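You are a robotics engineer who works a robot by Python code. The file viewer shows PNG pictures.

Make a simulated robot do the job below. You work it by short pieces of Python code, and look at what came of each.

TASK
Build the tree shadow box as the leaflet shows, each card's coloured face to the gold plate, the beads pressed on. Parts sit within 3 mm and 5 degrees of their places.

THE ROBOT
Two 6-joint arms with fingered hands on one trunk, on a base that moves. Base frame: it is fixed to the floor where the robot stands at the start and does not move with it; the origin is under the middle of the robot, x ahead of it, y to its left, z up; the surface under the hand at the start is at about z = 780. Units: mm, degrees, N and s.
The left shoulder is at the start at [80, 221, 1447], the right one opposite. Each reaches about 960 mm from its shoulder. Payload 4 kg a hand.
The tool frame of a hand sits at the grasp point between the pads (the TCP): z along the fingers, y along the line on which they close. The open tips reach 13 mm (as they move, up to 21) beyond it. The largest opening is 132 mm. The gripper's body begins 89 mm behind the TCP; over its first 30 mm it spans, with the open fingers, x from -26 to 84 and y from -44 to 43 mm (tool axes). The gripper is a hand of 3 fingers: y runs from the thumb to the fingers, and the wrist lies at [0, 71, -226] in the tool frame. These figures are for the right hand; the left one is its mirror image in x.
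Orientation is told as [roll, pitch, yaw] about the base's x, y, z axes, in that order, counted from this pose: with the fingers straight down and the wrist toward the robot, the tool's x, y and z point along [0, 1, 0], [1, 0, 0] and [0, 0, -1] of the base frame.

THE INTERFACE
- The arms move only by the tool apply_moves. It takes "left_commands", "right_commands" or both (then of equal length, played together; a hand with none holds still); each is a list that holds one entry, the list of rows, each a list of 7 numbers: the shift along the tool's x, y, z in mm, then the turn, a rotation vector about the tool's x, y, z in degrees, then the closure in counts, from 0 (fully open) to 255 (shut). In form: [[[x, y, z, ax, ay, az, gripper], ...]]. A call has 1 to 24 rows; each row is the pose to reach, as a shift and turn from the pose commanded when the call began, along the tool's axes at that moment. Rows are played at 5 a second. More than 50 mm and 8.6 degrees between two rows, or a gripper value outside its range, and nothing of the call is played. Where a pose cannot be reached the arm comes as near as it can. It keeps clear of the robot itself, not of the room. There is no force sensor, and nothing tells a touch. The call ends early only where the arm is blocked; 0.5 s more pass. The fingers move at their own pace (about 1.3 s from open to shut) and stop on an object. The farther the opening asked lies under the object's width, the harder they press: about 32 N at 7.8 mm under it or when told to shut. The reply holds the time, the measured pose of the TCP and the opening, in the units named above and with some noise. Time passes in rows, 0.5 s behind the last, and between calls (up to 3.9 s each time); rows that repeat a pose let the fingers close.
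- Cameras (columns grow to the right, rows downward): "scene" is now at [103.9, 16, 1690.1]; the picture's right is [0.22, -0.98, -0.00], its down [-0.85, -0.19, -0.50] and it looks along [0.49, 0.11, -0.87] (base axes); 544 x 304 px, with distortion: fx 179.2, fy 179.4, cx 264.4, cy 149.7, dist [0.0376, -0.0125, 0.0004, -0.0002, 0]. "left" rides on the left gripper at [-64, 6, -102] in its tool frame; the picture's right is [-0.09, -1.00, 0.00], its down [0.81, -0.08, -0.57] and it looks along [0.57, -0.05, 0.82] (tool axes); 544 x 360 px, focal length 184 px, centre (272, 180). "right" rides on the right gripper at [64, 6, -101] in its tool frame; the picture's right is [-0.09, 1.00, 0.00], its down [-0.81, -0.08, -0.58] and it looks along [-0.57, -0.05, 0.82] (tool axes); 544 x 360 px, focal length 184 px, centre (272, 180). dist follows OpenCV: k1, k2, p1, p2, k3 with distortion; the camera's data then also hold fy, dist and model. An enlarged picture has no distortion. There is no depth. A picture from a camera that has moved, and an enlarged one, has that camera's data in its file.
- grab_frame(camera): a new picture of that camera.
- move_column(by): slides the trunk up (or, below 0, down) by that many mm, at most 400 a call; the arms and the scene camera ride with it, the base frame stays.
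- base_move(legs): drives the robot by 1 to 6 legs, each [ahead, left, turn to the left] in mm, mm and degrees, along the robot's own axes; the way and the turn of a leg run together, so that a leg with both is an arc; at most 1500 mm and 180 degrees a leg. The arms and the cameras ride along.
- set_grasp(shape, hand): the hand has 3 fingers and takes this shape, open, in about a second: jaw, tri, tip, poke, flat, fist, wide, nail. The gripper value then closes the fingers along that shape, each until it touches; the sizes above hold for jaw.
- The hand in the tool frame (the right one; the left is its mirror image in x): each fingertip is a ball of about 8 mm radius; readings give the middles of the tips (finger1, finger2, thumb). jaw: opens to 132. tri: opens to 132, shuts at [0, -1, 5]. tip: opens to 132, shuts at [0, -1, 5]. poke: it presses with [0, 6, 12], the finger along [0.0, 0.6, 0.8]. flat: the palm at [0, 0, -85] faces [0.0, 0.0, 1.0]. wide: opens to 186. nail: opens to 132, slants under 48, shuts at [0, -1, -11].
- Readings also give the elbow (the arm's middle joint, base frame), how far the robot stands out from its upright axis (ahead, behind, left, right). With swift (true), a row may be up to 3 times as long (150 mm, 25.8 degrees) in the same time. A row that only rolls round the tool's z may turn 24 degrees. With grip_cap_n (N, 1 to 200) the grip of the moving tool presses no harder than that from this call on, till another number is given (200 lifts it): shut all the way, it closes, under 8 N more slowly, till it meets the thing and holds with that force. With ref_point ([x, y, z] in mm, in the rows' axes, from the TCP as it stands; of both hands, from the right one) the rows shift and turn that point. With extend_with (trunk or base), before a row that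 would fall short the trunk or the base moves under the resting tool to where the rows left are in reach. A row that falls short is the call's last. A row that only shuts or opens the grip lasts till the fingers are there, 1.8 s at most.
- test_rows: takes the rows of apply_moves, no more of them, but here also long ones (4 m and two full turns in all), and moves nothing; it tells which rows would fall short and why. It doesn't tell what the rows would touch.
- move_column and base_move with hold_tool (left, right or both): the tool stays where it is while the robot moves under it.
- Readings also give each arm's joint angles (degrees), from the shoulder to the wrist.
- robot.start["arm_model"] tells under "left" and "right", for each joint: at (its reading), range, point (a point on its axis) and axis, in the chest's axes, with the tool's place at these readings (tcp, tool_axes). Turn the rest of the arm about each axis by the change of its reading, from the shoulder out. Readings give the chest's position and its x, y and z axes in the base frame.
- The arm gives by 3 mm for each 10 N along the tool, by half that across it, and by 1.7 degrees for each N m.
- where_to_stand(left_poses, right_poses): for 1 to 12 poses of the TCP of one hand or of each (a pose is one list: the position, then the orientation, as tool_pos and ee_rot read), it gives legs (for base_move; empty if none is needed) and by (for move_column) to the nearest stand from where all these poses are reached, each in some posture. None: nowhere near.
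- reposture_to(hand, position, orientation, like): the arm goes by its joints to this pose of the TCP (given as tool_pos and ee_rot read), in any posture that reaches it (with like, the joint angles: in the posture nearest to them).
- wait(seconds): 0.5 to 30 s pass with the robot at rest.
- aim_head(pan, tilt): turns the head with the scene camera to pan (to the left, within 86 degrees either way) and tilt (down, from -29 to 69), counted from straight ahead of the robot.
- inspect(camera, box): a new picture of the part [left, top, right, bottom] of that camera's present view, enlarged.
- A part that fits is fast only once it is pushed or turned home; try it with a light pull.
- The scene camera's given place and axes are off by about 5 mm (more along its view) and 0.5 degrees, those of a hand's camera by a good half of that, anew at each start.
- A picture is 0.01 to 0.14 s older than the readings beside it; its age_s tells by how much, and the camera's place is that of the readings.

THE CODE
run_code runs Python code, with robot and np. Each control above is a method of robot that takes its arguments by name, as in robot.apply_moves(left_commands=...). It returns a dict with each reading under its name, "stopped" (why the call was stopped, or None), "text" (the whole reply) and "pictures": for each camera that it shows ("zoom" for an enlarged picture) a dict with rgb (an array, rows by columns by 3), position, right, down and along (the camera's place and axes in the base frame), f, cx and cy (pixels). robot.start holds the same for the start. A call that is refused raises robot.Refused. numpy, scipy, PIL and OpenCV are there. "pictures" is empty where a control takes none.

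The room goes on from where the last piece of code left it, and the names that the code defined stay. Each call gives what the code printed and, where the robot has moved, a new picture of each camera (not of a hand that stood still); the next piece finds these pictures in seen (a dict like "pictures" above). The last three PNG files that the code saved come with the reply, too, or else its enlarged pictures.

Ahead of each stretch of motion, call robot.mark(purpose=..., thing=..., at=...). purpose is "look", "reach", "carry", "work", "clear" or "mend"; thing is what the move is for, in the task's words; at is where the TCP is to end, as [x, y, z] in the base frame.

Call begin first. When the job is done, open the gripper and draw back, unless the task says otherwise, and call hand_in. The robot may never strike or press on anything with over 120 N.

Request:
begin()

```text
The code runs in /workdir/runs/start0.
time: 0.0
left_tool_pos: [727.8, 222.4, 986.9]
left_ee_rot: [0.0, -28.8, 0.0]
left_opening: 131.9
left_shape: jaw
left_fingertips: [[-12.1, 73.5, 5.3], [12.2, 74.6, 4.3], [-0.4, -75.0, 3.9]]
left_joint angles: [0.0, 37.2, 0.0, 67.5, 0.0, -115.7, 0.0]
left_elbow: [338.5, 221.5, 1169.3]
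right_tool_pos: [669.1, -27.8, 985.7]
right_ee_rot: [0.0, 0.1, 0.1]
right_opening: 131.9
right_shape: jaw
right_fingertips: [[11.8, 73.4, 5.1], [-12.2, 73.2, 4.5], [0.3, -74.4, 4.0]]
right_joint angles: [-16.4, 66.0, 0.0, 10.8, 11.5, -115.0, 17.6]
right_elbow: [426.4, -119.9, 1327.5]
trunk travel left (down, up): [-699.0, 141.0]
robot x, y, heading: [-1.1, -0.0, -0.0]
stands out: [808.0, 290.0, 293.0, 309.0]
chest position: [5.8, 0.7, 1447.6]
chest axes: [[1.0, 0.0, -0.0042], [0.0, 1.0, -0.0005], [0.0042, 0.0005, 1.0]]
head pan, tilt: [12.7, 59.9]
at 0 s; pictures: scene, right, left
```

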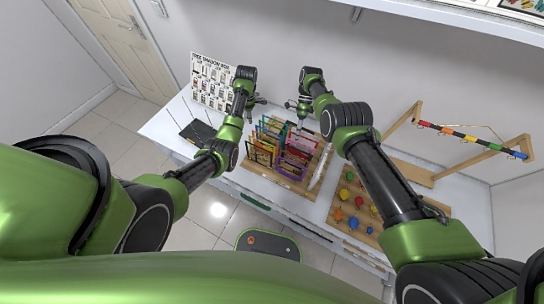

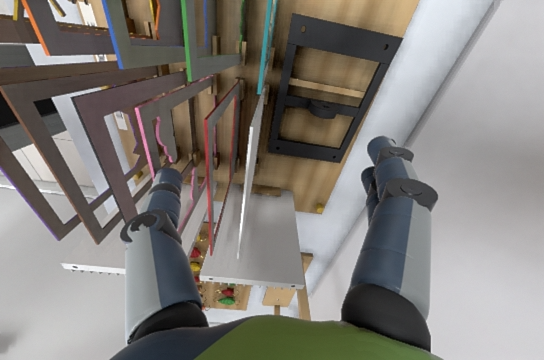

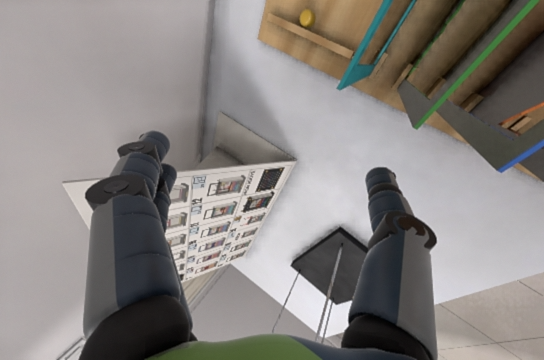

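```python
import numpy as np, cv2, json
from PIL import Image
print(robot.start.keys())
for k,v in robot.start['pictures'].items():
    print(k,{a:(b if a!='rgb' else b.shape) for a,b in v.items()})
print(robot.start['arm_model'])
def sv(im,name):
    Image.fromarray(im).save(name)
r=robot.inspect(camera='scene',box=[180,45,250,120]); 
z=r['pictures']['zoom']; print({a:(b if a!='rgb' else b.shape) for a,b in z.items()}); sv(z['rgb'],'a.png')
r=robot.inspect(camera='scene',box=[230,105,340,205]); sv(r['pictures']['zoom']['rgb'],'b.png')
r=robot.inspect(camera='scene',box=[150,85,230,165]); sv(r['pictures']['zoom']['rgb'],'c.png')
print(r['text'])
```

```text
dict_keys(['stopped', 'text', 'time', 'left_tool_pos', 'left_ee_rot', 'left_opening', 'left_shape', 'left_fingertips', 'left_joint angles', 'left_elbow', 'right_tool_pos', 'right_ee_rot', 'right_opening', 'right_shape', 'right_fingertips', 'right_joint angles', 'right_elbow', 'trunk travel left (down, up)', 'robot x, y, heading', 'stands out', 'chest position', 'chest axes', 'head pan, tilt', 'pictures', 'arm_model'])
scene {'position': array([ 103.9,   16. , 1690.1]), 'right': array([ 2.195e-01, -9.756e-01, -4.000e-04]), 'down': array([-0.8464, -0.1902, -0.4974]), 'along': array([ 0.4852,  0.1095, -0.8675]), 'f': 179.2, 'cx': 264.4, 'cy': 149.7, 'fy': 179.4, 'dist': array([ 0.0376, -0.0125,  0.0004, -0.0002,  0.    ]), 'model': 'radial', 'age_s': 0.037, 'rgb': (304, 544, 3)}
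right {'position': array([ 673.7,   35.8, 1086.1]), 'right': array([ 0.9956, -0.0944, -0.0016]), 'down': array([-0.0762, -0.8142,  0.5756]), 'along': array([-0.0555, -0.573 , -0.8177]), 'f': 184.3, 'cx': 272.0, 'cy': 180.0, 'age_s': 0.036, 'rgb': (360, 544, 3)}
left {'position': array([ 685. ,  157.7, 1077.6]), 'right': array([-0.8729, -0.0933, -0.4789]), 'down': array([-0.3434,  0.8147,  0.4673]), 'along': array([ 0.3465,  0.5724, -0.7432]), 'f': 184.3, 'cx': 272.0, 'cy': 180.0, 'age_s': 0.051, 'rgb': (360, 544, 3)}
{'left': {'at': [0.0, 37.19, 0.0, 67.55, 0.0, -115.74, -0.01], 'range': [[-107.0, 107.0], [-66.0, 124.0], [0.0, 0.0], [2.0, 147.0], [-164.0, 164.0], [-115.0, 115.0], [-172.0, 172.0]], 'point': [[73.5, 220.0, 104.2], [73.9, 220.1, 0.6], [142.3, 220.1, -88.8], [332.0, 220.2, -274.1], [447.5, 220.2, -282.5], [672.2, 220.1, -222.4], [659.1, 220.2, -291.2]], 'axis': [[-0.0042, -0.0005, 1.0], [-0.0001, -1.0, -0.0005], [0.0, 0.0, 0.0], [-0.0001, -1.0, -0.0005], [-0.966, 0.0002, -0.2585], [0.0, -1.0, -0.0006], [0.1867, -0.0006, 0.9824]], 'slides': [False, False, False, False, False, False, False], 'tcp': [720.7, 220.3, -453.8], 'tool_axes': [[0.0002, 1.0, 0.0006], [0.8726, -0.0004, 0.4885], [0.4885, 0.0004, -0.8726]]}, 'right': {'at': [-16.36, 66.0, 0.0, 10.76, 11.49, -115.01, 17.63], 'range': [[-107.0, 107.0], [-66.0, 124.0], [0.0, 0.0], [2.0, 147.0], [-164.0, 164.0], [-115.0, 115.0], [-172.0, 172.0]], 'point': [[73.5, -221.7, 103.9], [73.9, -221.6, 0.3], [172.7, -192.6, -45.0], [417.9, -120.7, -116.0], [512.0, -93.1, -177.6], [729.5, -29.3, -230.0], [684.8, -29.3, -283.9]], 'axis': [[0.0042, 0.0005, -1.0], [0.2817, -0.9595, 0.0007], [0.0, 0.0, 0.0], [0.2817, -0.9595, 0.0007], [0.9349, 0.2744, -0.2251], [0.2331, -0.953, -0.1934], [-0.6377, 0.0003, -0.7703]], 'slides':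 [False, False, False, False, False, False, False], 'tcp': [660.3, -29.2, -456.1], 'tool_axes': [[0.0001, 1.0, 0.0003], [1.0, -0.0001, 0.0066], [0.0066, 0.0003, -1.0]]}}
{'position': array([ 103.9,   16. , 1690.1]), 'right': array([ 2.195e-01, -9.756e-01, -4.000e-04]), 'down': array([-0.8464, -0.1902, -0.4974]), 'along': array([ 0.4852,  0.1095, -0.8675]), 'f': 743.4, 'cx': 474.9, 'cy': 429.2, 'age_s': 0.037, 'rgb': (307, 544, 3)}
3.86 times; it has an f, cx and cy of its own
at 0 s; pictures: a.png, b.png, c.png
```

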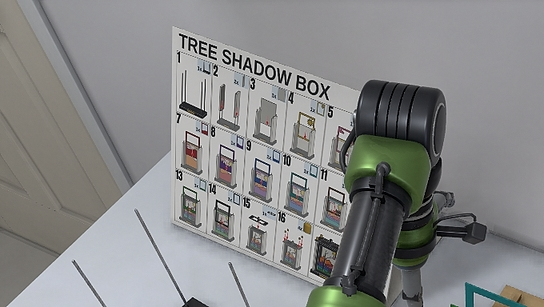

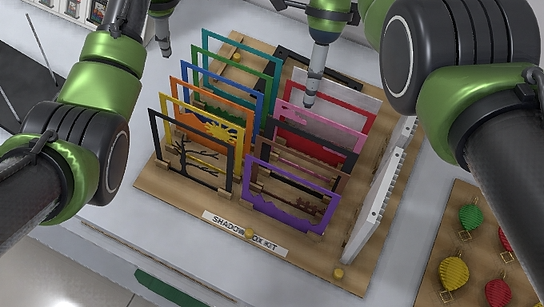

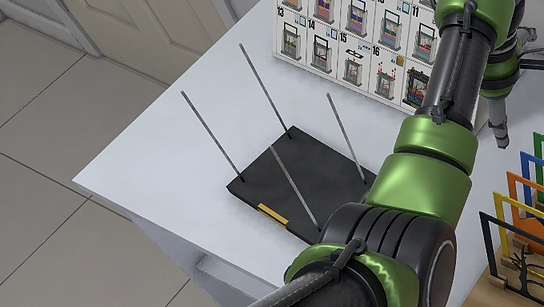

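```python
def zoom(cam,box,name=None,scale=2):
    r=robot.inspect(camera=cam,box=[int(b) for b in box]); z=r['pictures']['zoom']
    if name:
        im=cv2.resize(z['rgb'],None,fx=scale,fy=scale,interpolation=cv2.INTER_CUBIC); sv(im,name)
    print(r['text'].split('\n')[0], z['rgb'].shape)
    return z
z1=zoom('scene',[186,50,240,90],'a.png',2.5)
z2=zoom('scene',[186,76,240,116],'b.png',2.5)
z3=zoom('left',[160,155,305,290],'c.png',2.5)
```

```text
7.77 times; it has an f, cx and cy of its own (307, 544, 3)
7.72 times; it has an f, cx and cy of its own (307, 544, 3)
2.67 times; it has an f, cx and cy of its own (360, 544, 3)
at 0 s; pictures: a.png, b.png, c.png
```

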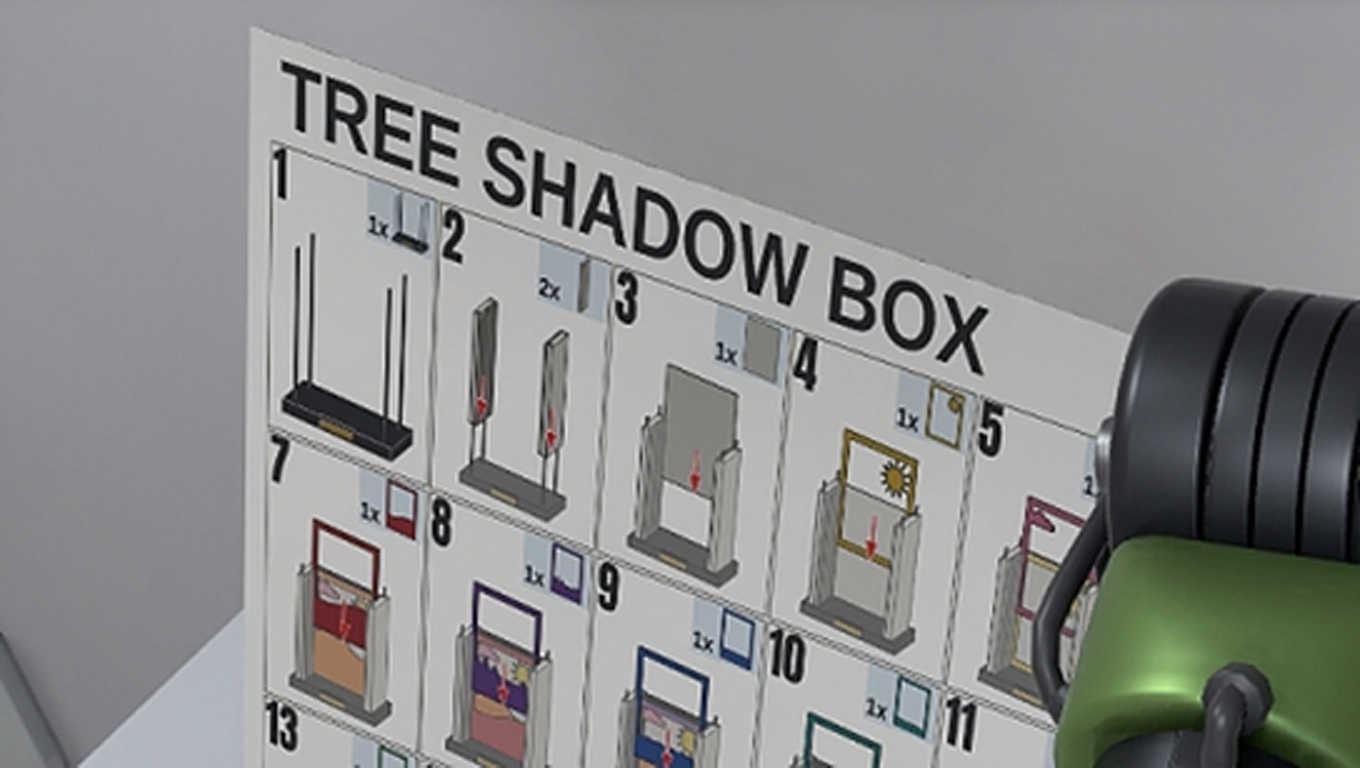

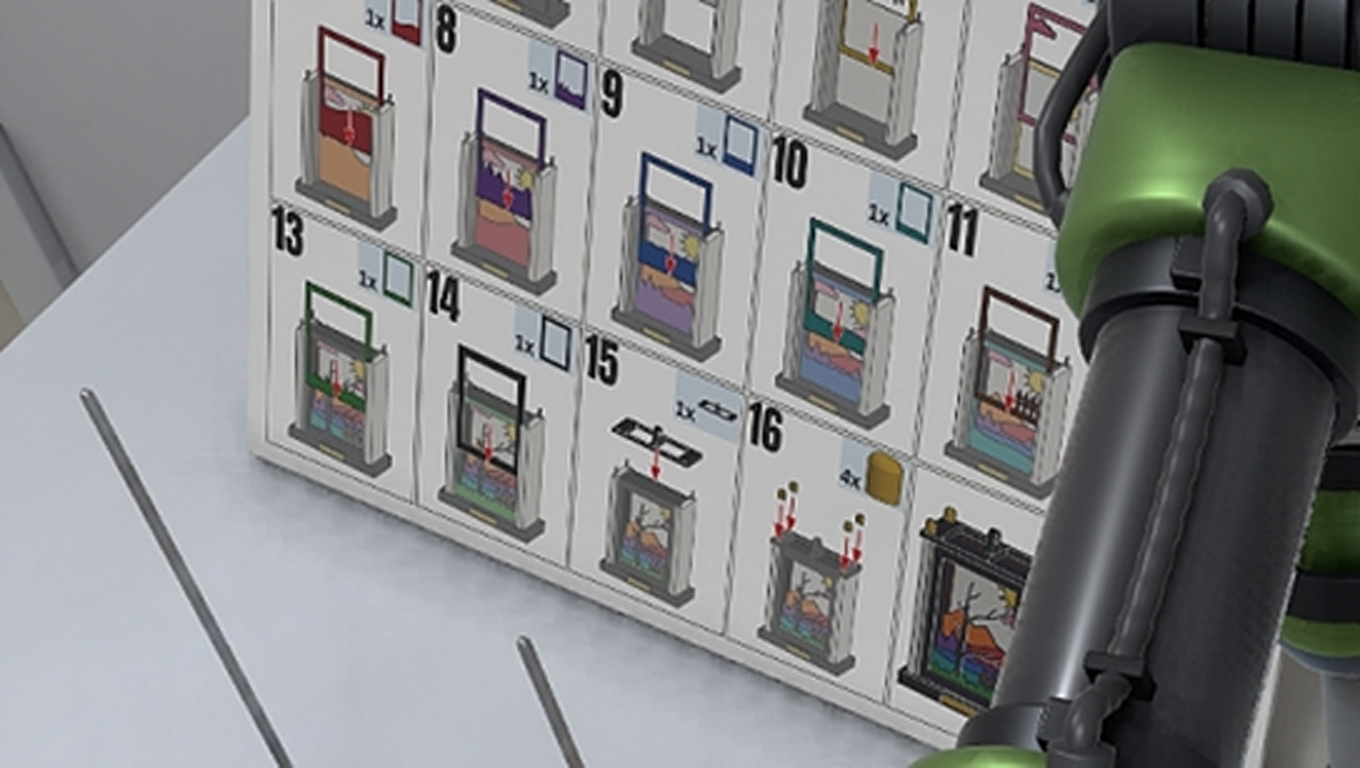

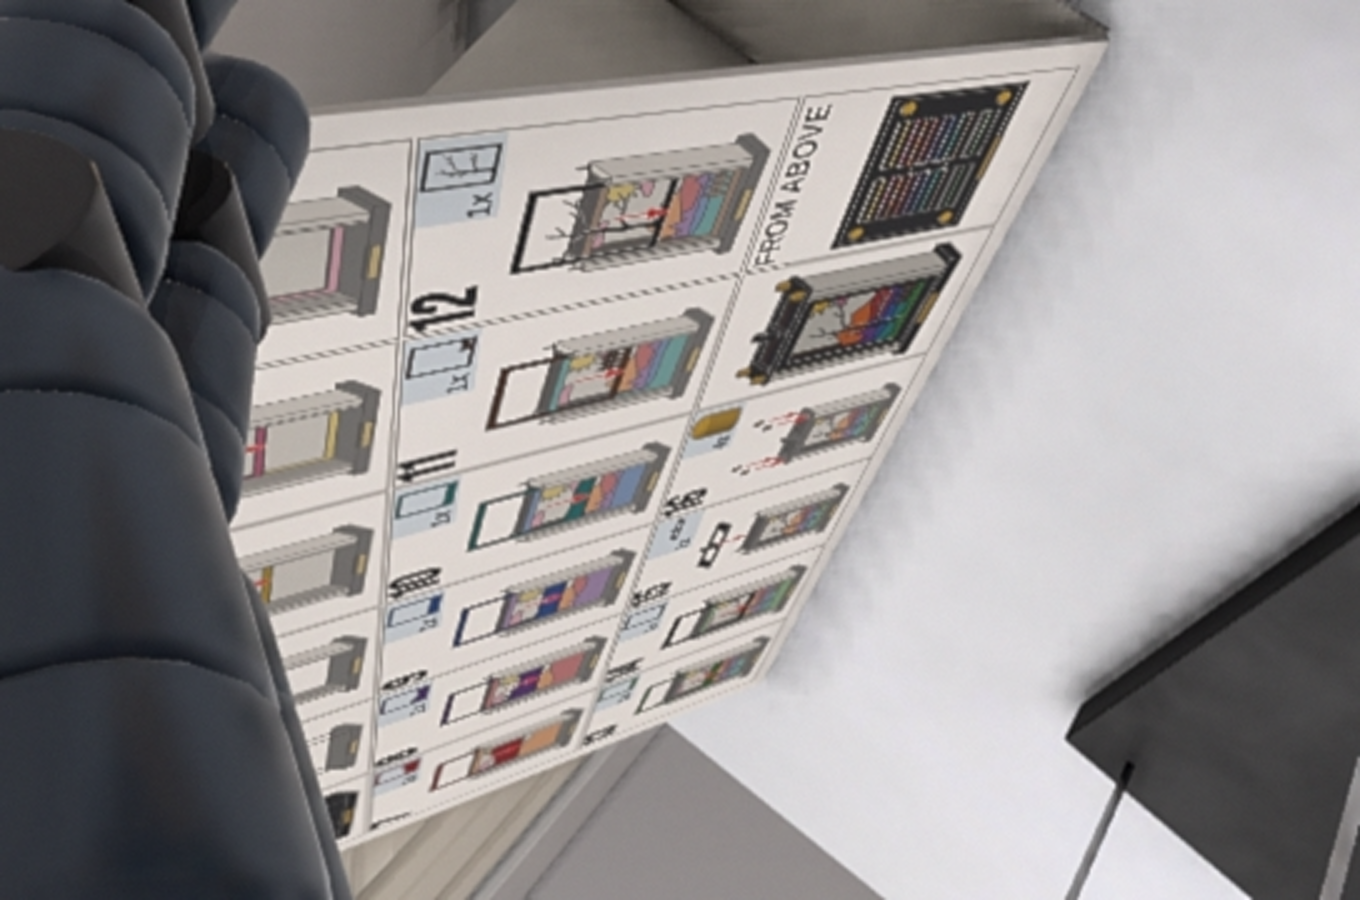

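```python
z1=zoom('scene',[236,110,300,185],'a.png',2.5)
z2=zoom('scene',[270,120,336,200],'b.png',2.5)
z3=zoom('right',[170,170,330,300],'c.png',2.5)
```

```text
4.11 times; it has an f, cx and cy of its own (307, 544, 3)
3.85 times; it has an f, cx and cy of its own (307, 544, 3)
2.77 times; it has an f, cx and cy of its own (360, 544, 3)
at 0 s; pictures: a.png, b.png, c.png
```

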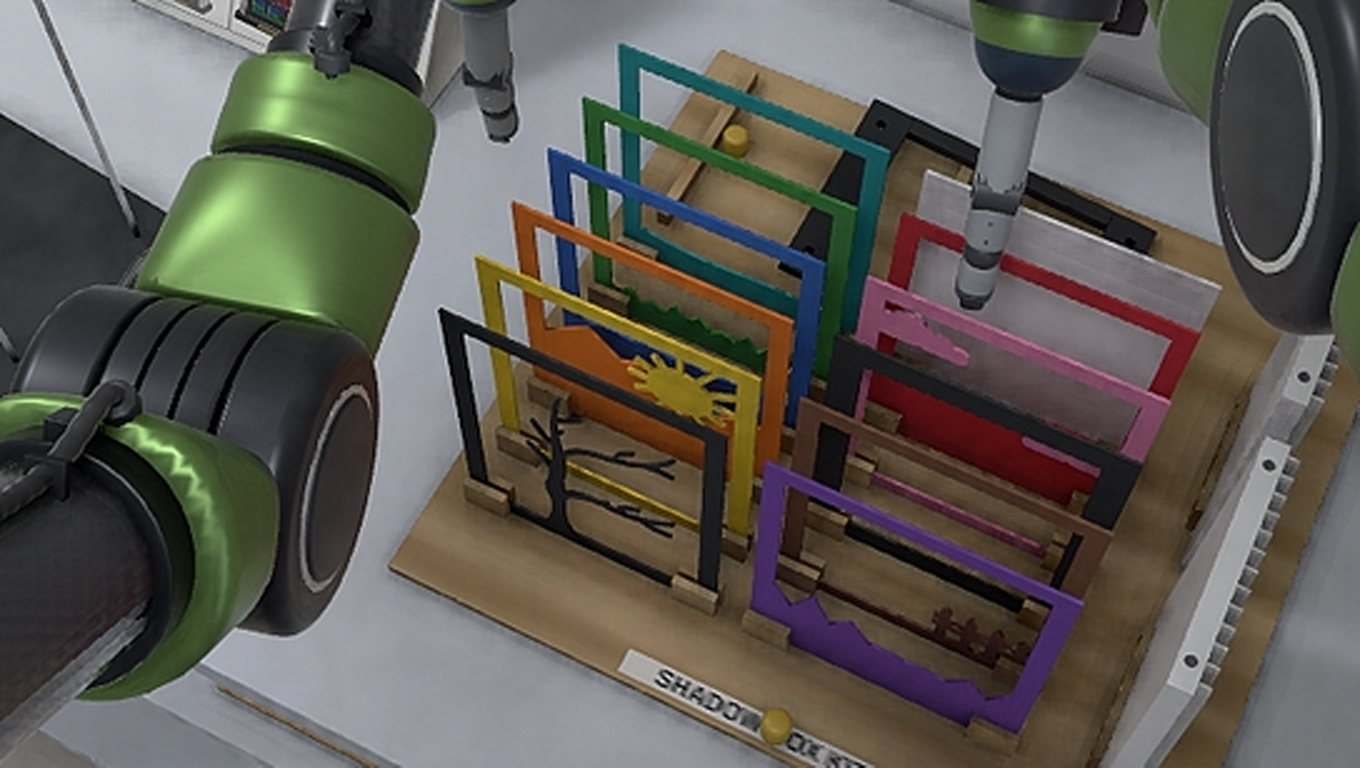

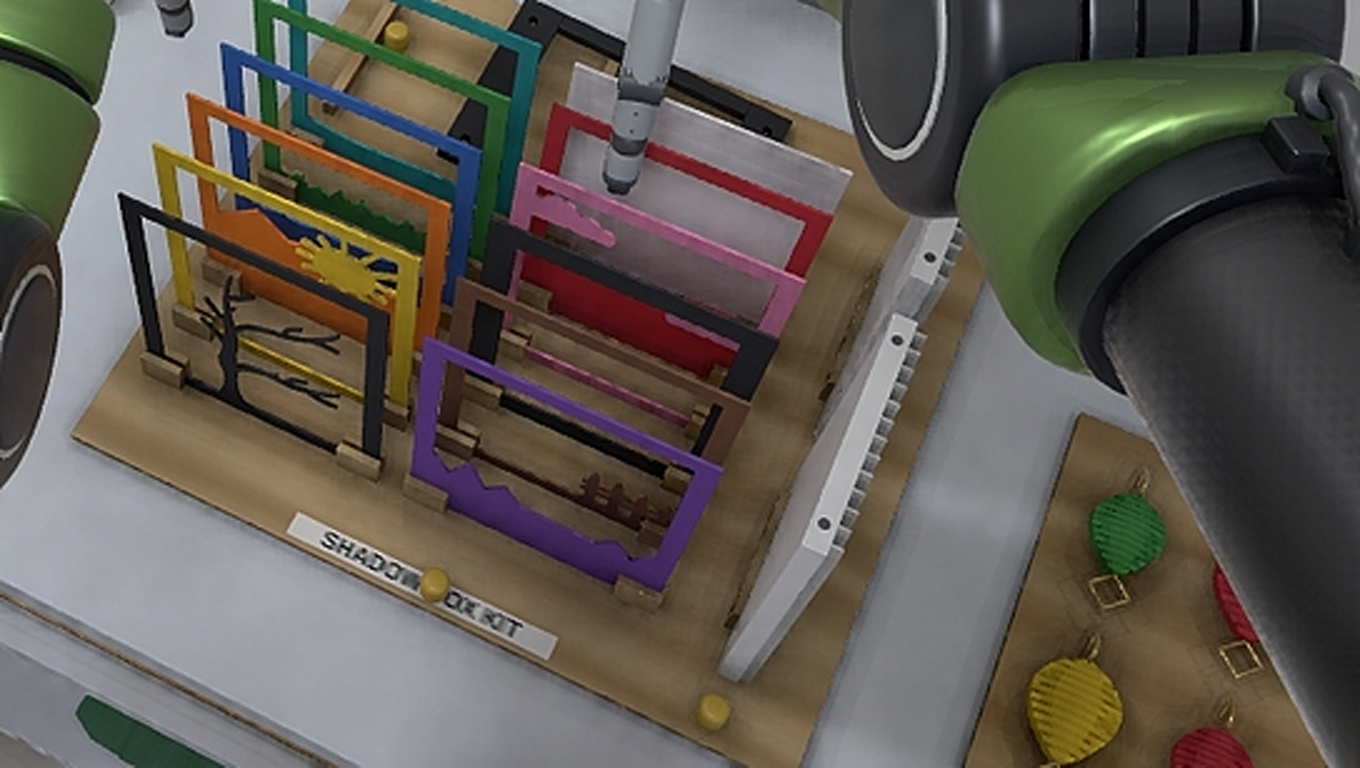

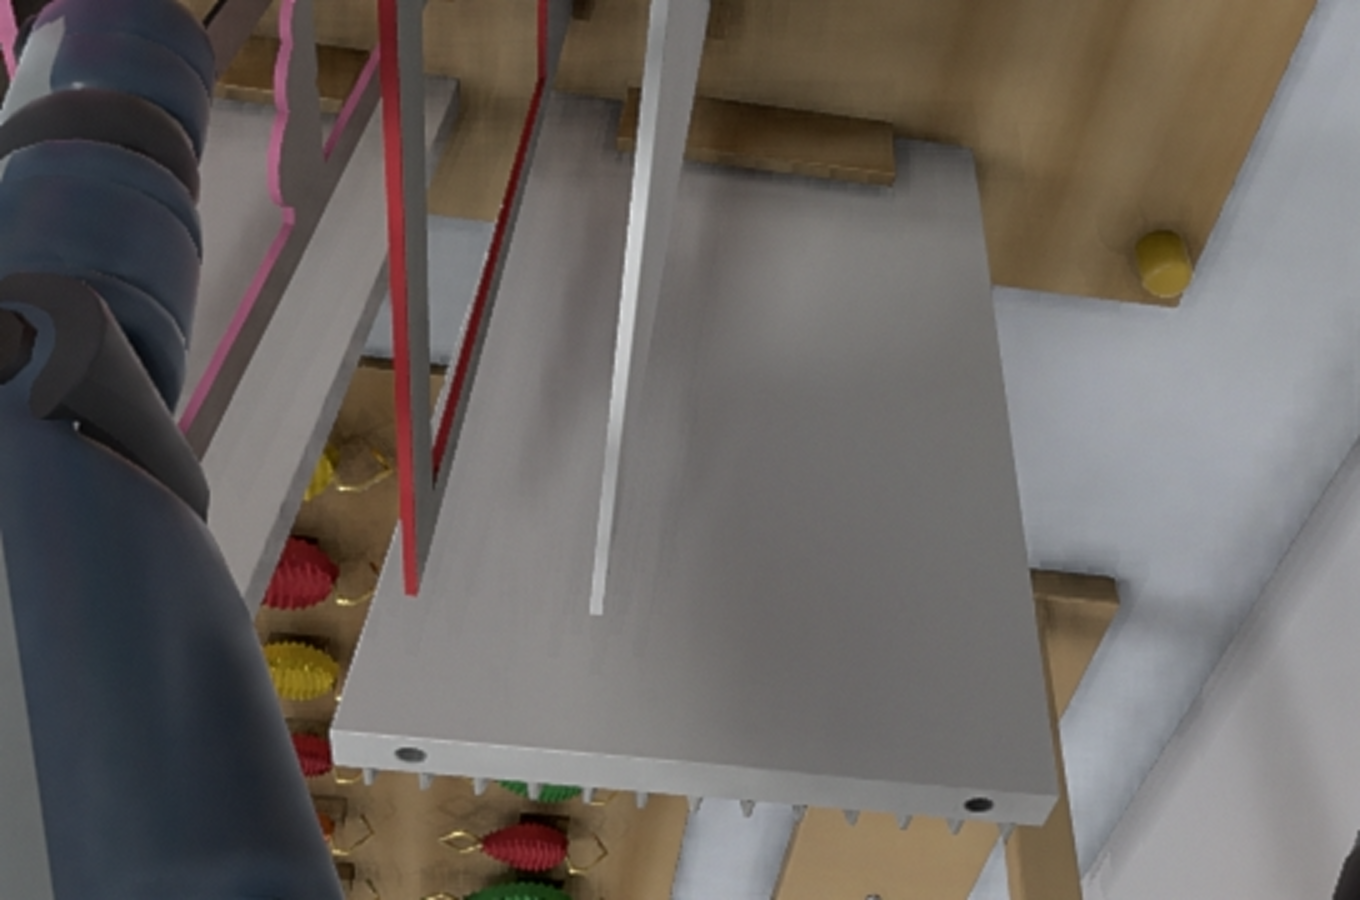

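```python
import time, os, pickle
from scipy.spatial.transform import Rotation as Rot
np.set_printoptions(precision=2,suppress=True,linewidth=160)
def ray(p,u,v):
    d=p['along']+p['right']*(u-p['cx'])/p['f']+p['down']*(v-p['cy'])/p['f']
    return np.array(p['position'],float), d/np.linalg.norm(d)
def onz(p,u,v,z):
    o,d=ray(p,u,v); return o+d*(z-o[2])/d[2]
def proj(p,X):
    X=np.atleast_2d(X)-p['position']; w=X@p['along']
    return np.stack([p['cx']+p['f']*(X@p['right'])/w, p['cy']+p['f']*(X@p['down'])/w],-1)
def tri(rs):
    A=np.zeros((3,3));b=np.zeros(3)
    for o,d in rs:
        M=np.eye(3)-np.outer(d,d);A+=M;b+=M@o
    X=np.linalg.solve(A,b)
    return X,[float(np.linalg.norm(np.cross(X-o,d))) for o,d in rs]
def mosaic(cam,box,S=6):
    # pinhole picture, S times the camera's own scale, of the box
    W,H=(544,304) if cam=='scene' else (544,360)
    tw,th=W/S,H/S
    l,t,r_,b=box
    nx=max(1,int(np.ceil((r_-l-tw)/(tw*0.88)))+1); ny=max(1,int(np.ceil((b-t-th)/(th*0.88)))+1)
    xs=np.linspace(l,max(l,r_-tw),nx); ys=np.linspace(t,max(t,b-th),ny)
    tiles=[]
    for y in ys:
        for x in xs:
            bx=[int(round(x)),int(round(y)),int(round(x+tw)),int(round(y+th))]
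            bx[2]=min(bx[2],W);bx[3]=min(bx[3],H)
            tiles.append(robot.inspect(camera=cam,box=bx)['pictures']['zoom'])
    f=tiles[0]['f']
    x0=min((0-t_['cx'])/t_['f'] for t_ in tiles); x1=max((t_['rgb'].shape[1]-t_['cx'])/t_['f'] for t_ in tiles)
    y0=min((0-t_['cy'])/t_['f'] for t_ in tiles); y1=max((t_['rgb'].shape[0]-t_['cy'])/t_['f'] for t_ in tiles)
    cx=-x0*f; cy=-y0*f; Wm=int((x1-x0)*f); Hm=int((y1-y0)*f)
    acc=np.zeros((Hm,Wm,3),np.float32); wt=np.zeros((Hm,Wm),np.float32)
    for t_ in tiles:
        s=f/t_['f']; M=np.array([[s,0,cx-s*t_['cx']],[0,s,cy-s*t_['cy']]])
        h,w=t_['rgb'].shape[:2]
        wy=np.minimum(np.arange(h),np.arange(h)[::-1])+0.01; wx=np.minimum(np.arange(w),np.arange(w)[::-1])+0.01
        ww=np.minimum(wy[:,None],wx[None,:]).astype(np.float32)
        im=cv2.warpAffine(t_['rgb'].astype(np.float32),M,(Wm,Hm),flags=cv2.INTER_LINEAR,borderMode=cv2.BORDER_REPLICATE)
        w2=cv2.warpAffine(ww,M,(Wm,Hm),flags=cv2.INTER_LINEAR)
        acc+=im*w2[...,None]; wt+=w2
    out=(acc/np.maximum(wt,1e-6)[...,None]).clip(0,255).astype(np.uint8)
    p={k:np.mean([t_[k] for t_ in tiles],0) for k in ['position','right','down','along']}
    p['spread']=np.std([t_['position'] for t_ in tiles],0)
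    p.update(f=f,cx=cx,cy=cy,rgb=out,cam=cam,n=len(tiles))
    return p
t0=time.time()
P={}
P['s0']=mosaic('scene',[135,45,345,215])
print(time.time()-t0,P['s0']['rgb'].shape,P['s0']['n'],P['s0']['spread'])
sv(P['s0']['rgb'],'a.png')
t0=time.time()
P['r0']=mosaic('right',[0,0,430,310],4)
print(time.time()-t0,P['r0']['rgb'].shape,P['r0']['n'],P['r0']['spread'])
sv(P['r0']['rgb'],'b.png')
P['l0']=mosaic('left',[170,0,544,345],4)
sv(P['l0']['rgb'],'c.png')
```

```text
9.101815938949585 (1023, 1258, 3) 12 [0. 0. 0.]
11.179330348968506 (1240, 1720, 3) 16 [0. 0. 0.]
at 0 s; pictures: a.png, b.png, c.png
```

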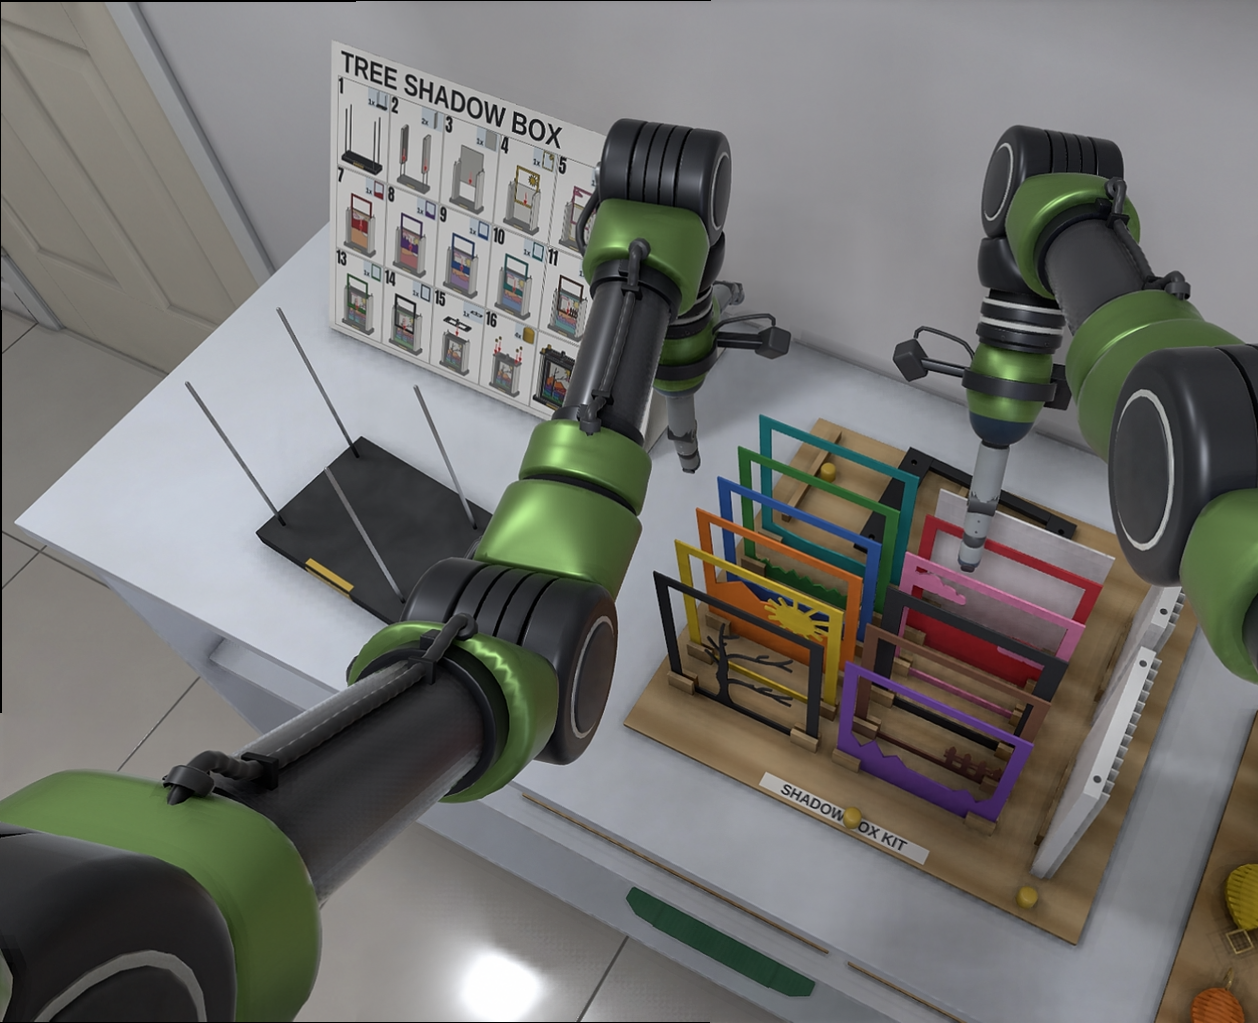

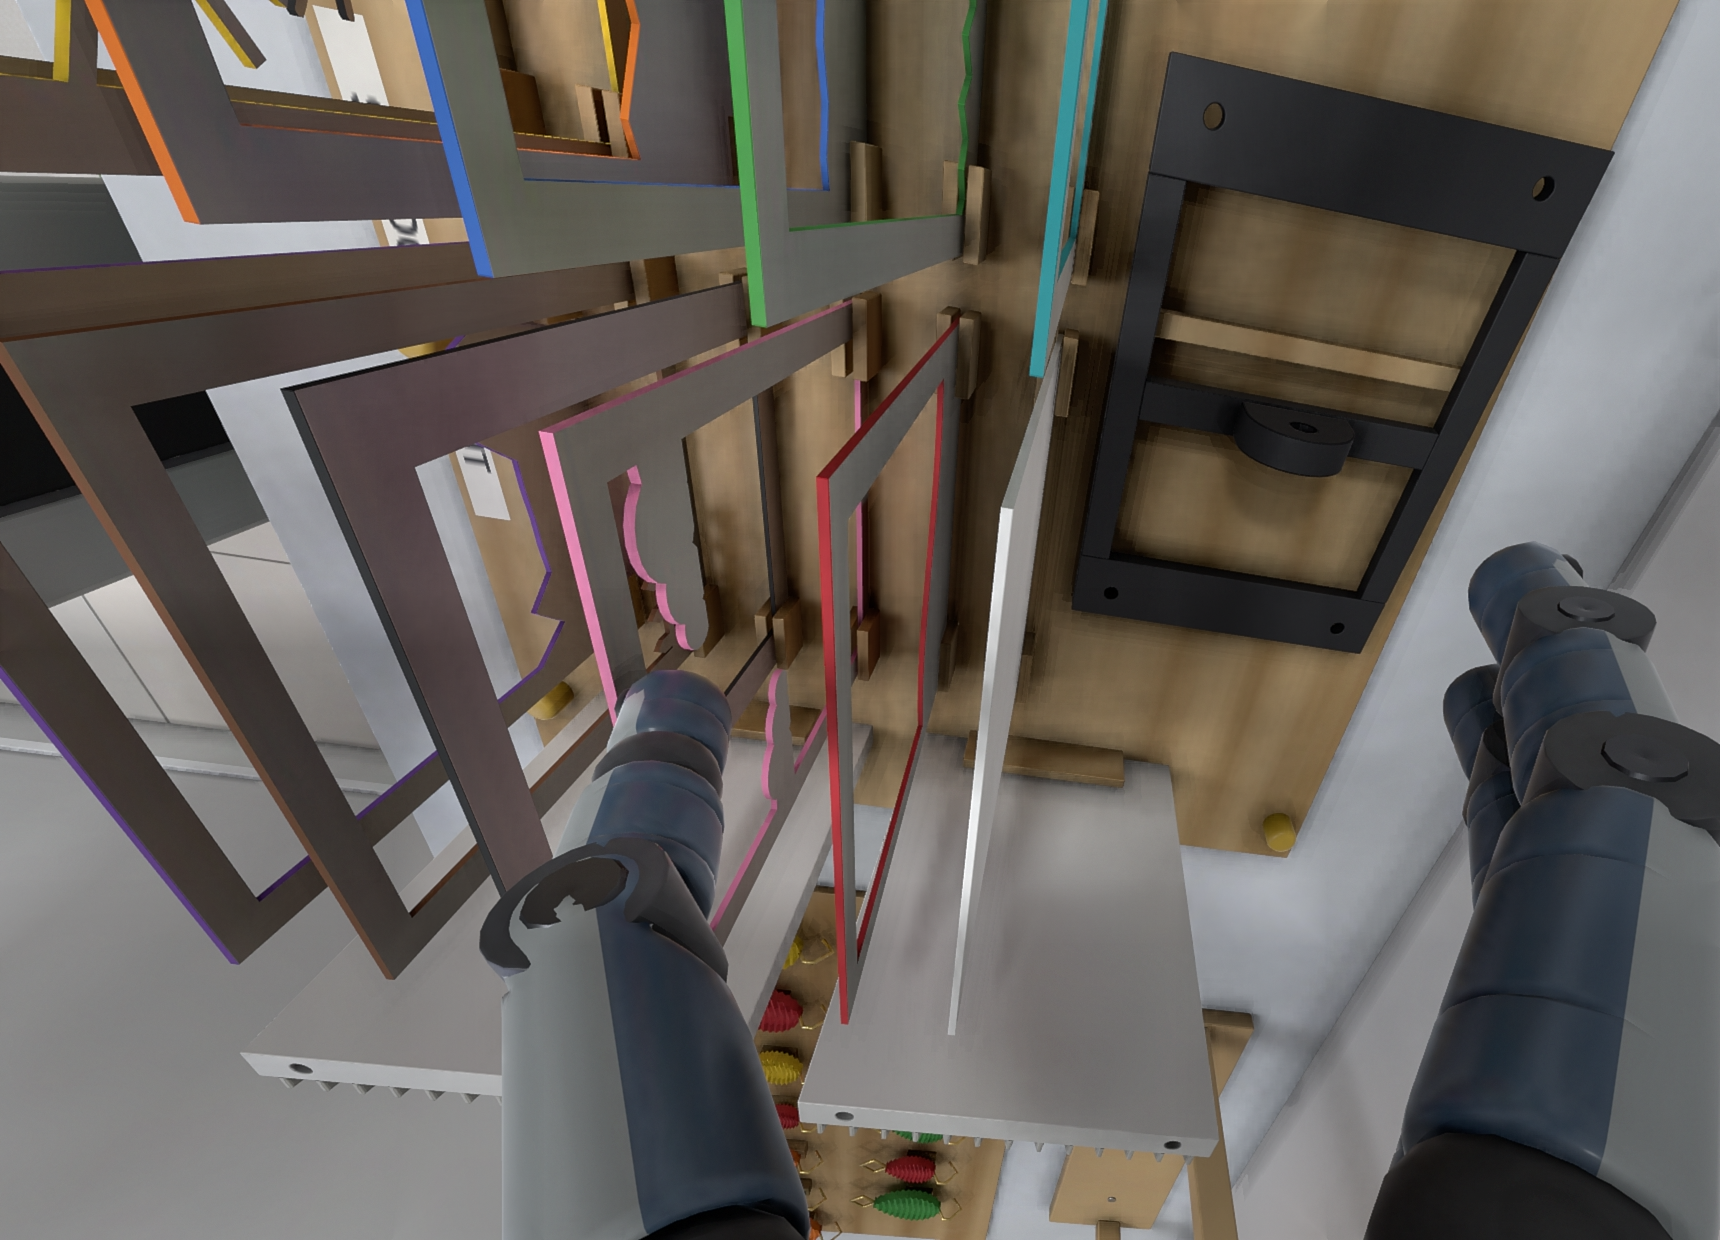

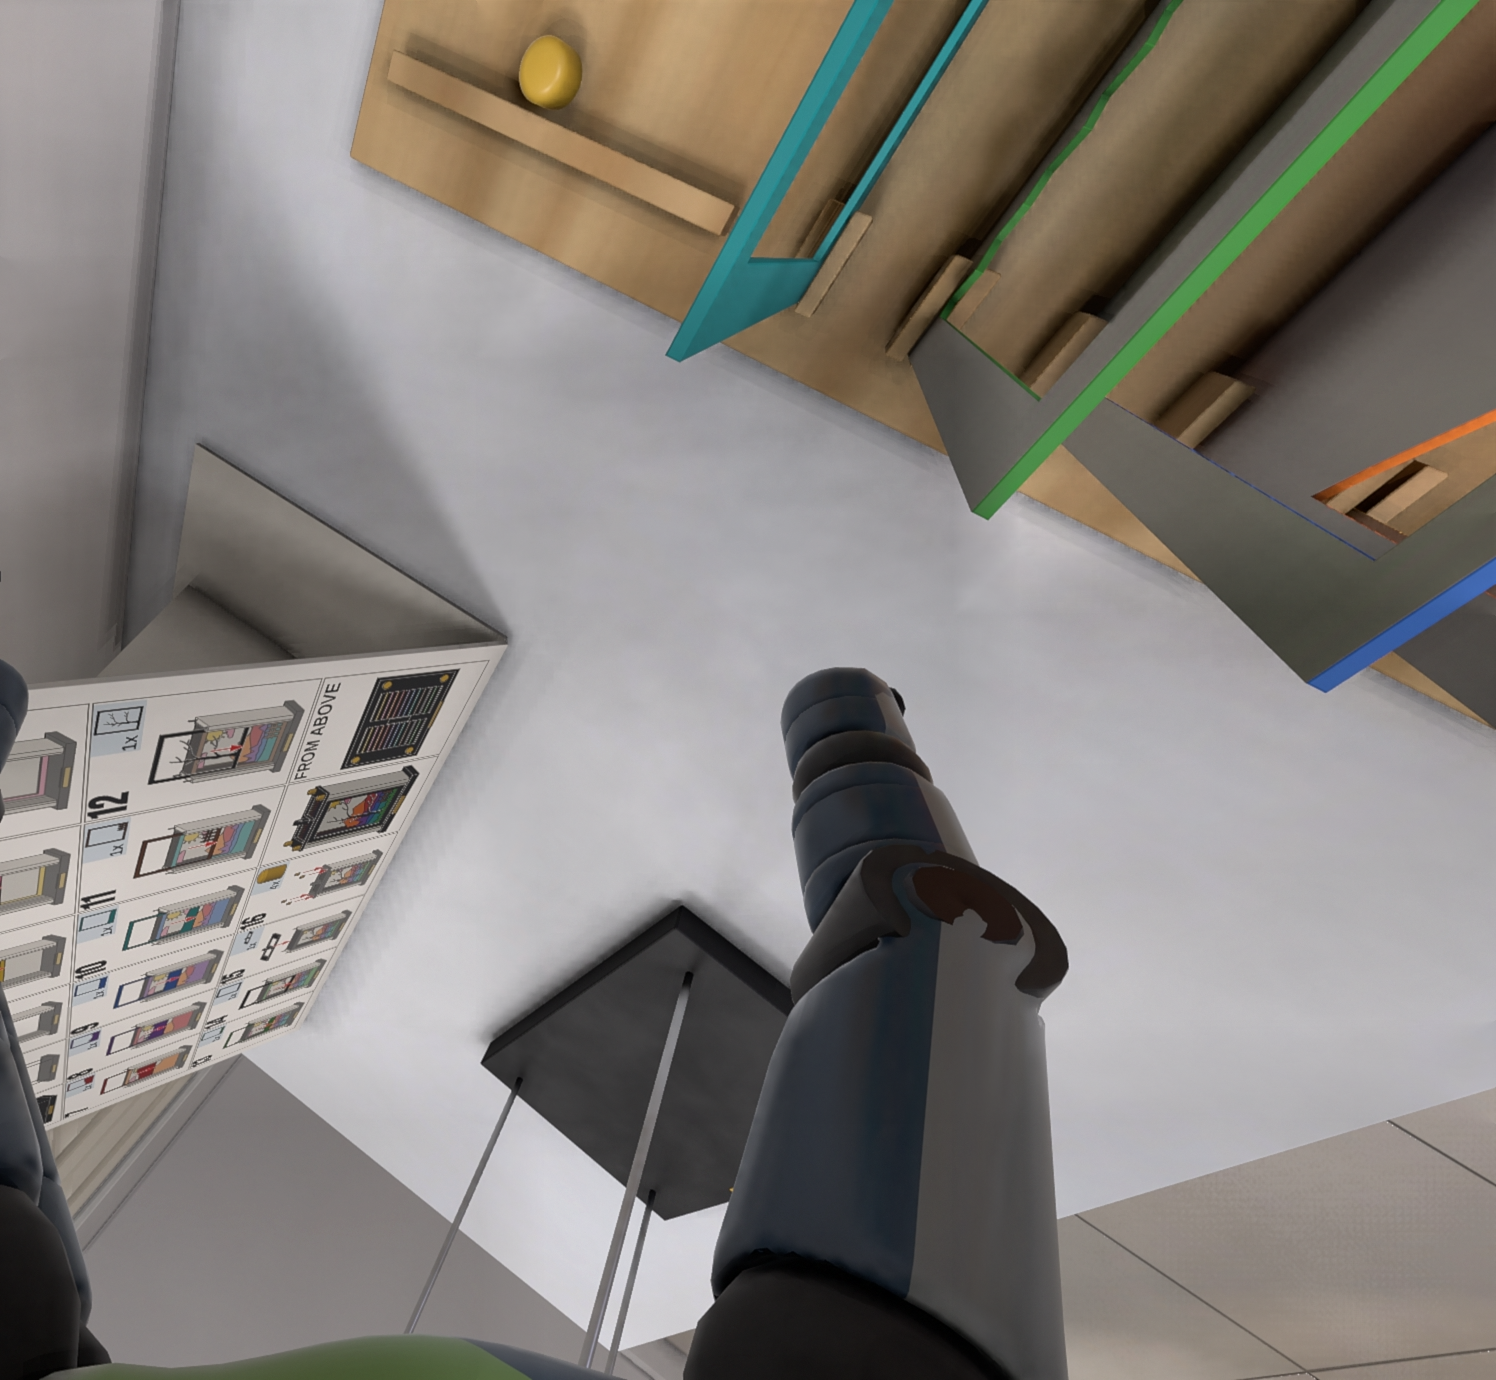

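```python
def T(*obs):
    X,e=tri([ray(P[k],u,v) for k,u,v in obs]); return X,np.round(e,1)
pts={
'teal_L':[('s0',761,415),('l0',674,358)],'teal_R':[('s0',918,477),('r0',1037,376)],
'green_L':[('s0',739,447),('l0',980,516)],'green_R':[('s0',900,511),('r0',758,325)],
'blue_L':[('s0',719,477),('l0',1317,688)],'blue_R':[('s0',882,544),('r0',486,276)],
'orange_R':[('s0',863,577),('r0',192,222)],
'white_L':[('s0',940,490),('r0',1006,509)],'white_R':[('s0',1115,558),('r0',952,1034)],
'red_L':[('s0',926,514),('r0',824,477)],'red_R':[('s0',1103,585),('r0',846,1023)],
'pink_L':[('s0',906,552),('r0',547,432)],'black_L':[('s0',888,585),('r0',290,389)],
'brown_L':[('s0',869,624),('r0',3,343)],'brown_R':[('s0',1050,702),('r0',390,978)],'purple_R':[('s0',1033,742),('r0',235,963)],
'wallfar_h1':[('s0',1165,612),('r0',844,1115)],'wallnear_h1':[('s0',1097,779),('r0',300,1068)],
'lid_h':[('s0',915,462),('r0',1543,188)],'lid_h2':[('s0',1060,527),('r0',1337,628)],
'bead1':[('s0',828,469),('l0',548,72)],
'baseBL':[('s0',362,437),('l0',482,1061)],'baseFL':[('s0',257,534),('l0',665,1219)],
'rodBR':[('s0',475,527),('l0',689,975)],'rodBL':[('s0',357,455),('l0',519,1080)],'rodFL':[('s0',282,524),('l0',652,1192)],
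'boardBL':[('s0',820,418),('l0',351,156)],
'leafBL':[('s0',332,327),('l0',305,1025)],
}
for k,v in pts.items(): print(k,*T(*v))
for n,(u,v) in dict(BL=(279,310),FL=(188,384),BR=(417,387),FR=(329,470)).items():
    print(n,[onz(P['s0'],u,v,z) for z in (950,970,990)])
for n,(u,v) in dict(FR=(403,601),tableFL=(15,523),tablefr=(1060,1020),boardFL=(624,722),boardFR=(1077,941),bead2=(852,818),bead3=(1027,898),leafTL=(332,41)).items():
    print(n,[onz(P['s0'],u,v,z) for z in (780,795)])
```

```text
teal_L [702.31 165.67 980.85] [3.8 3.8]
teal_R [664.97  19.91 983.34] [1.8 1.8]
green_L [666.52 175.85 979.31] [3.5 3.5]
green_R [630.18  28.68 980.01] [1.8 1.8]
blue_L [633.13 184.74 978.79] [3.6 3.6]
blue_R [596.9   37.23 977.6 ] [2. 2.]
orange_R [563.47  46.23 976.8 ] [2.1 2.1]
white_L [657.92   1.3  980.51] [0.9 0.9]
white_R [ 622.43 -140.43  976.42] [2.3 2.3]
red_L [632.5    8.39 979.4 ] [1.3 1.3]
red_R [ 595.74 -133.15  976.09] [2. 2.]
pink_L [594.28  17.89 976.89] [1.6 1.6]
black_L [561.16  26.57 976.13] [1.6 1.6]
brown_L [524.41  35.19 974.33] [1.2 1.2]
brown_R [ 487.98 -104.01  974.73] [0.4 0.4]
purple_R [453.65 -95.31 974.35] [0.4 0.4]
wallfar_h1 [ 581.42 -181.04  975.43] [2.5 2.5]
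wallnear_h1 [ 435.1  -141.93  973.85] [0.8 0.8]
lid_h [795.87  27.81 840.2 ] [0.7 0.7]
lid_h2 [ 764.47 -120.38  814.98] [3.1 3.1]
bead1 [794.12 118.39 803.03] [4.4 4.4]
baseBL [731.06 598.82 806.3 ] [1.5 1.5]
baseFL [596.17 653.88 804.4 ] [3.5 3.5]
rodBR [647.22 442.77 808.94] [2.2 2.2]
rodBL [705.62 592.38 809.26] [1.5 1.5]
rodFL [610.88 632.89 806.02] [2.4 2.4]
boardBL [877.53 142.4  780.54] [4.3 4.3]
leafBL [878.89 703.13 793.06] [1.4 1.4]
BL [array([754.32, 641.72, 950.  ]), array([736.74, 624.81, 970.  ]), array([719.17, 607.9 , 990.  ])]
FL [array([650.58, 681.09, 950.  ]), array([635.81, 663.12, 970.  ]), array([621.03, 645.14, 990.  ])]
BR [array([692.52, 478.01, 950.  ]), array([676.62, 465.52, 970.  ]), array([660.71, 453.04, 990.  ])]
FR [array([587.54, 516.02, 950.  ]), array([574.47, 502.51, 970.  ]), array([561.4, 489. , 990. ])]
FR [array([564.03, 492.43, 780.  ]), array([556.45, 484.58, 795.  ])]
tableFL [array([564.59, 916.04, 780.  ]), array([557.  , 901.21, 795.  ])]
tablefr [array([ 311.05, -172.11,  780.  ]), array([ 307.64, -169.01,  795.  ])]
boardFL [array([486.32, 243.6 , 780.  ]), array([480.01, 239.85, 795.  ])]
boardFR [array([ 377.02, -180.14,  780.  ]), array([ 372.52, -176.9 ,  795.  ])]
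bead2 [array([441.24,  21.65, 780.  ]), array([435.68,  21.55, 795.  ])]
bead3 [array([ 403.96, -135.86,  780.  ]), array([ 399.01, -133.35,  795.  ])]
leafTL [array([1403.94,  943.21,  780.  ]), array([1382.51,  927.93,  795.  ])]
at 0 s; pictures: none, as the robot has not moved
```

```python
z1=zoom('right',[195,262,285,305],'a.png',2.5)
z2=zoom('scene',[310,135,345,195],'b.png',2.5)
z3=zoom('left',[235,160,295,222],'c.png',2.5)
```

```text
6.05 times; it has an f, cx and cy of its own (360, 544, 3)
5.15 times; it has an f, cx and cy of its own (307, 544, 3)
5.81 times; it has an f, cx and cy of its own (360, 544, 3)
at 0 s; pictures: a.png, b.png, c.png
```

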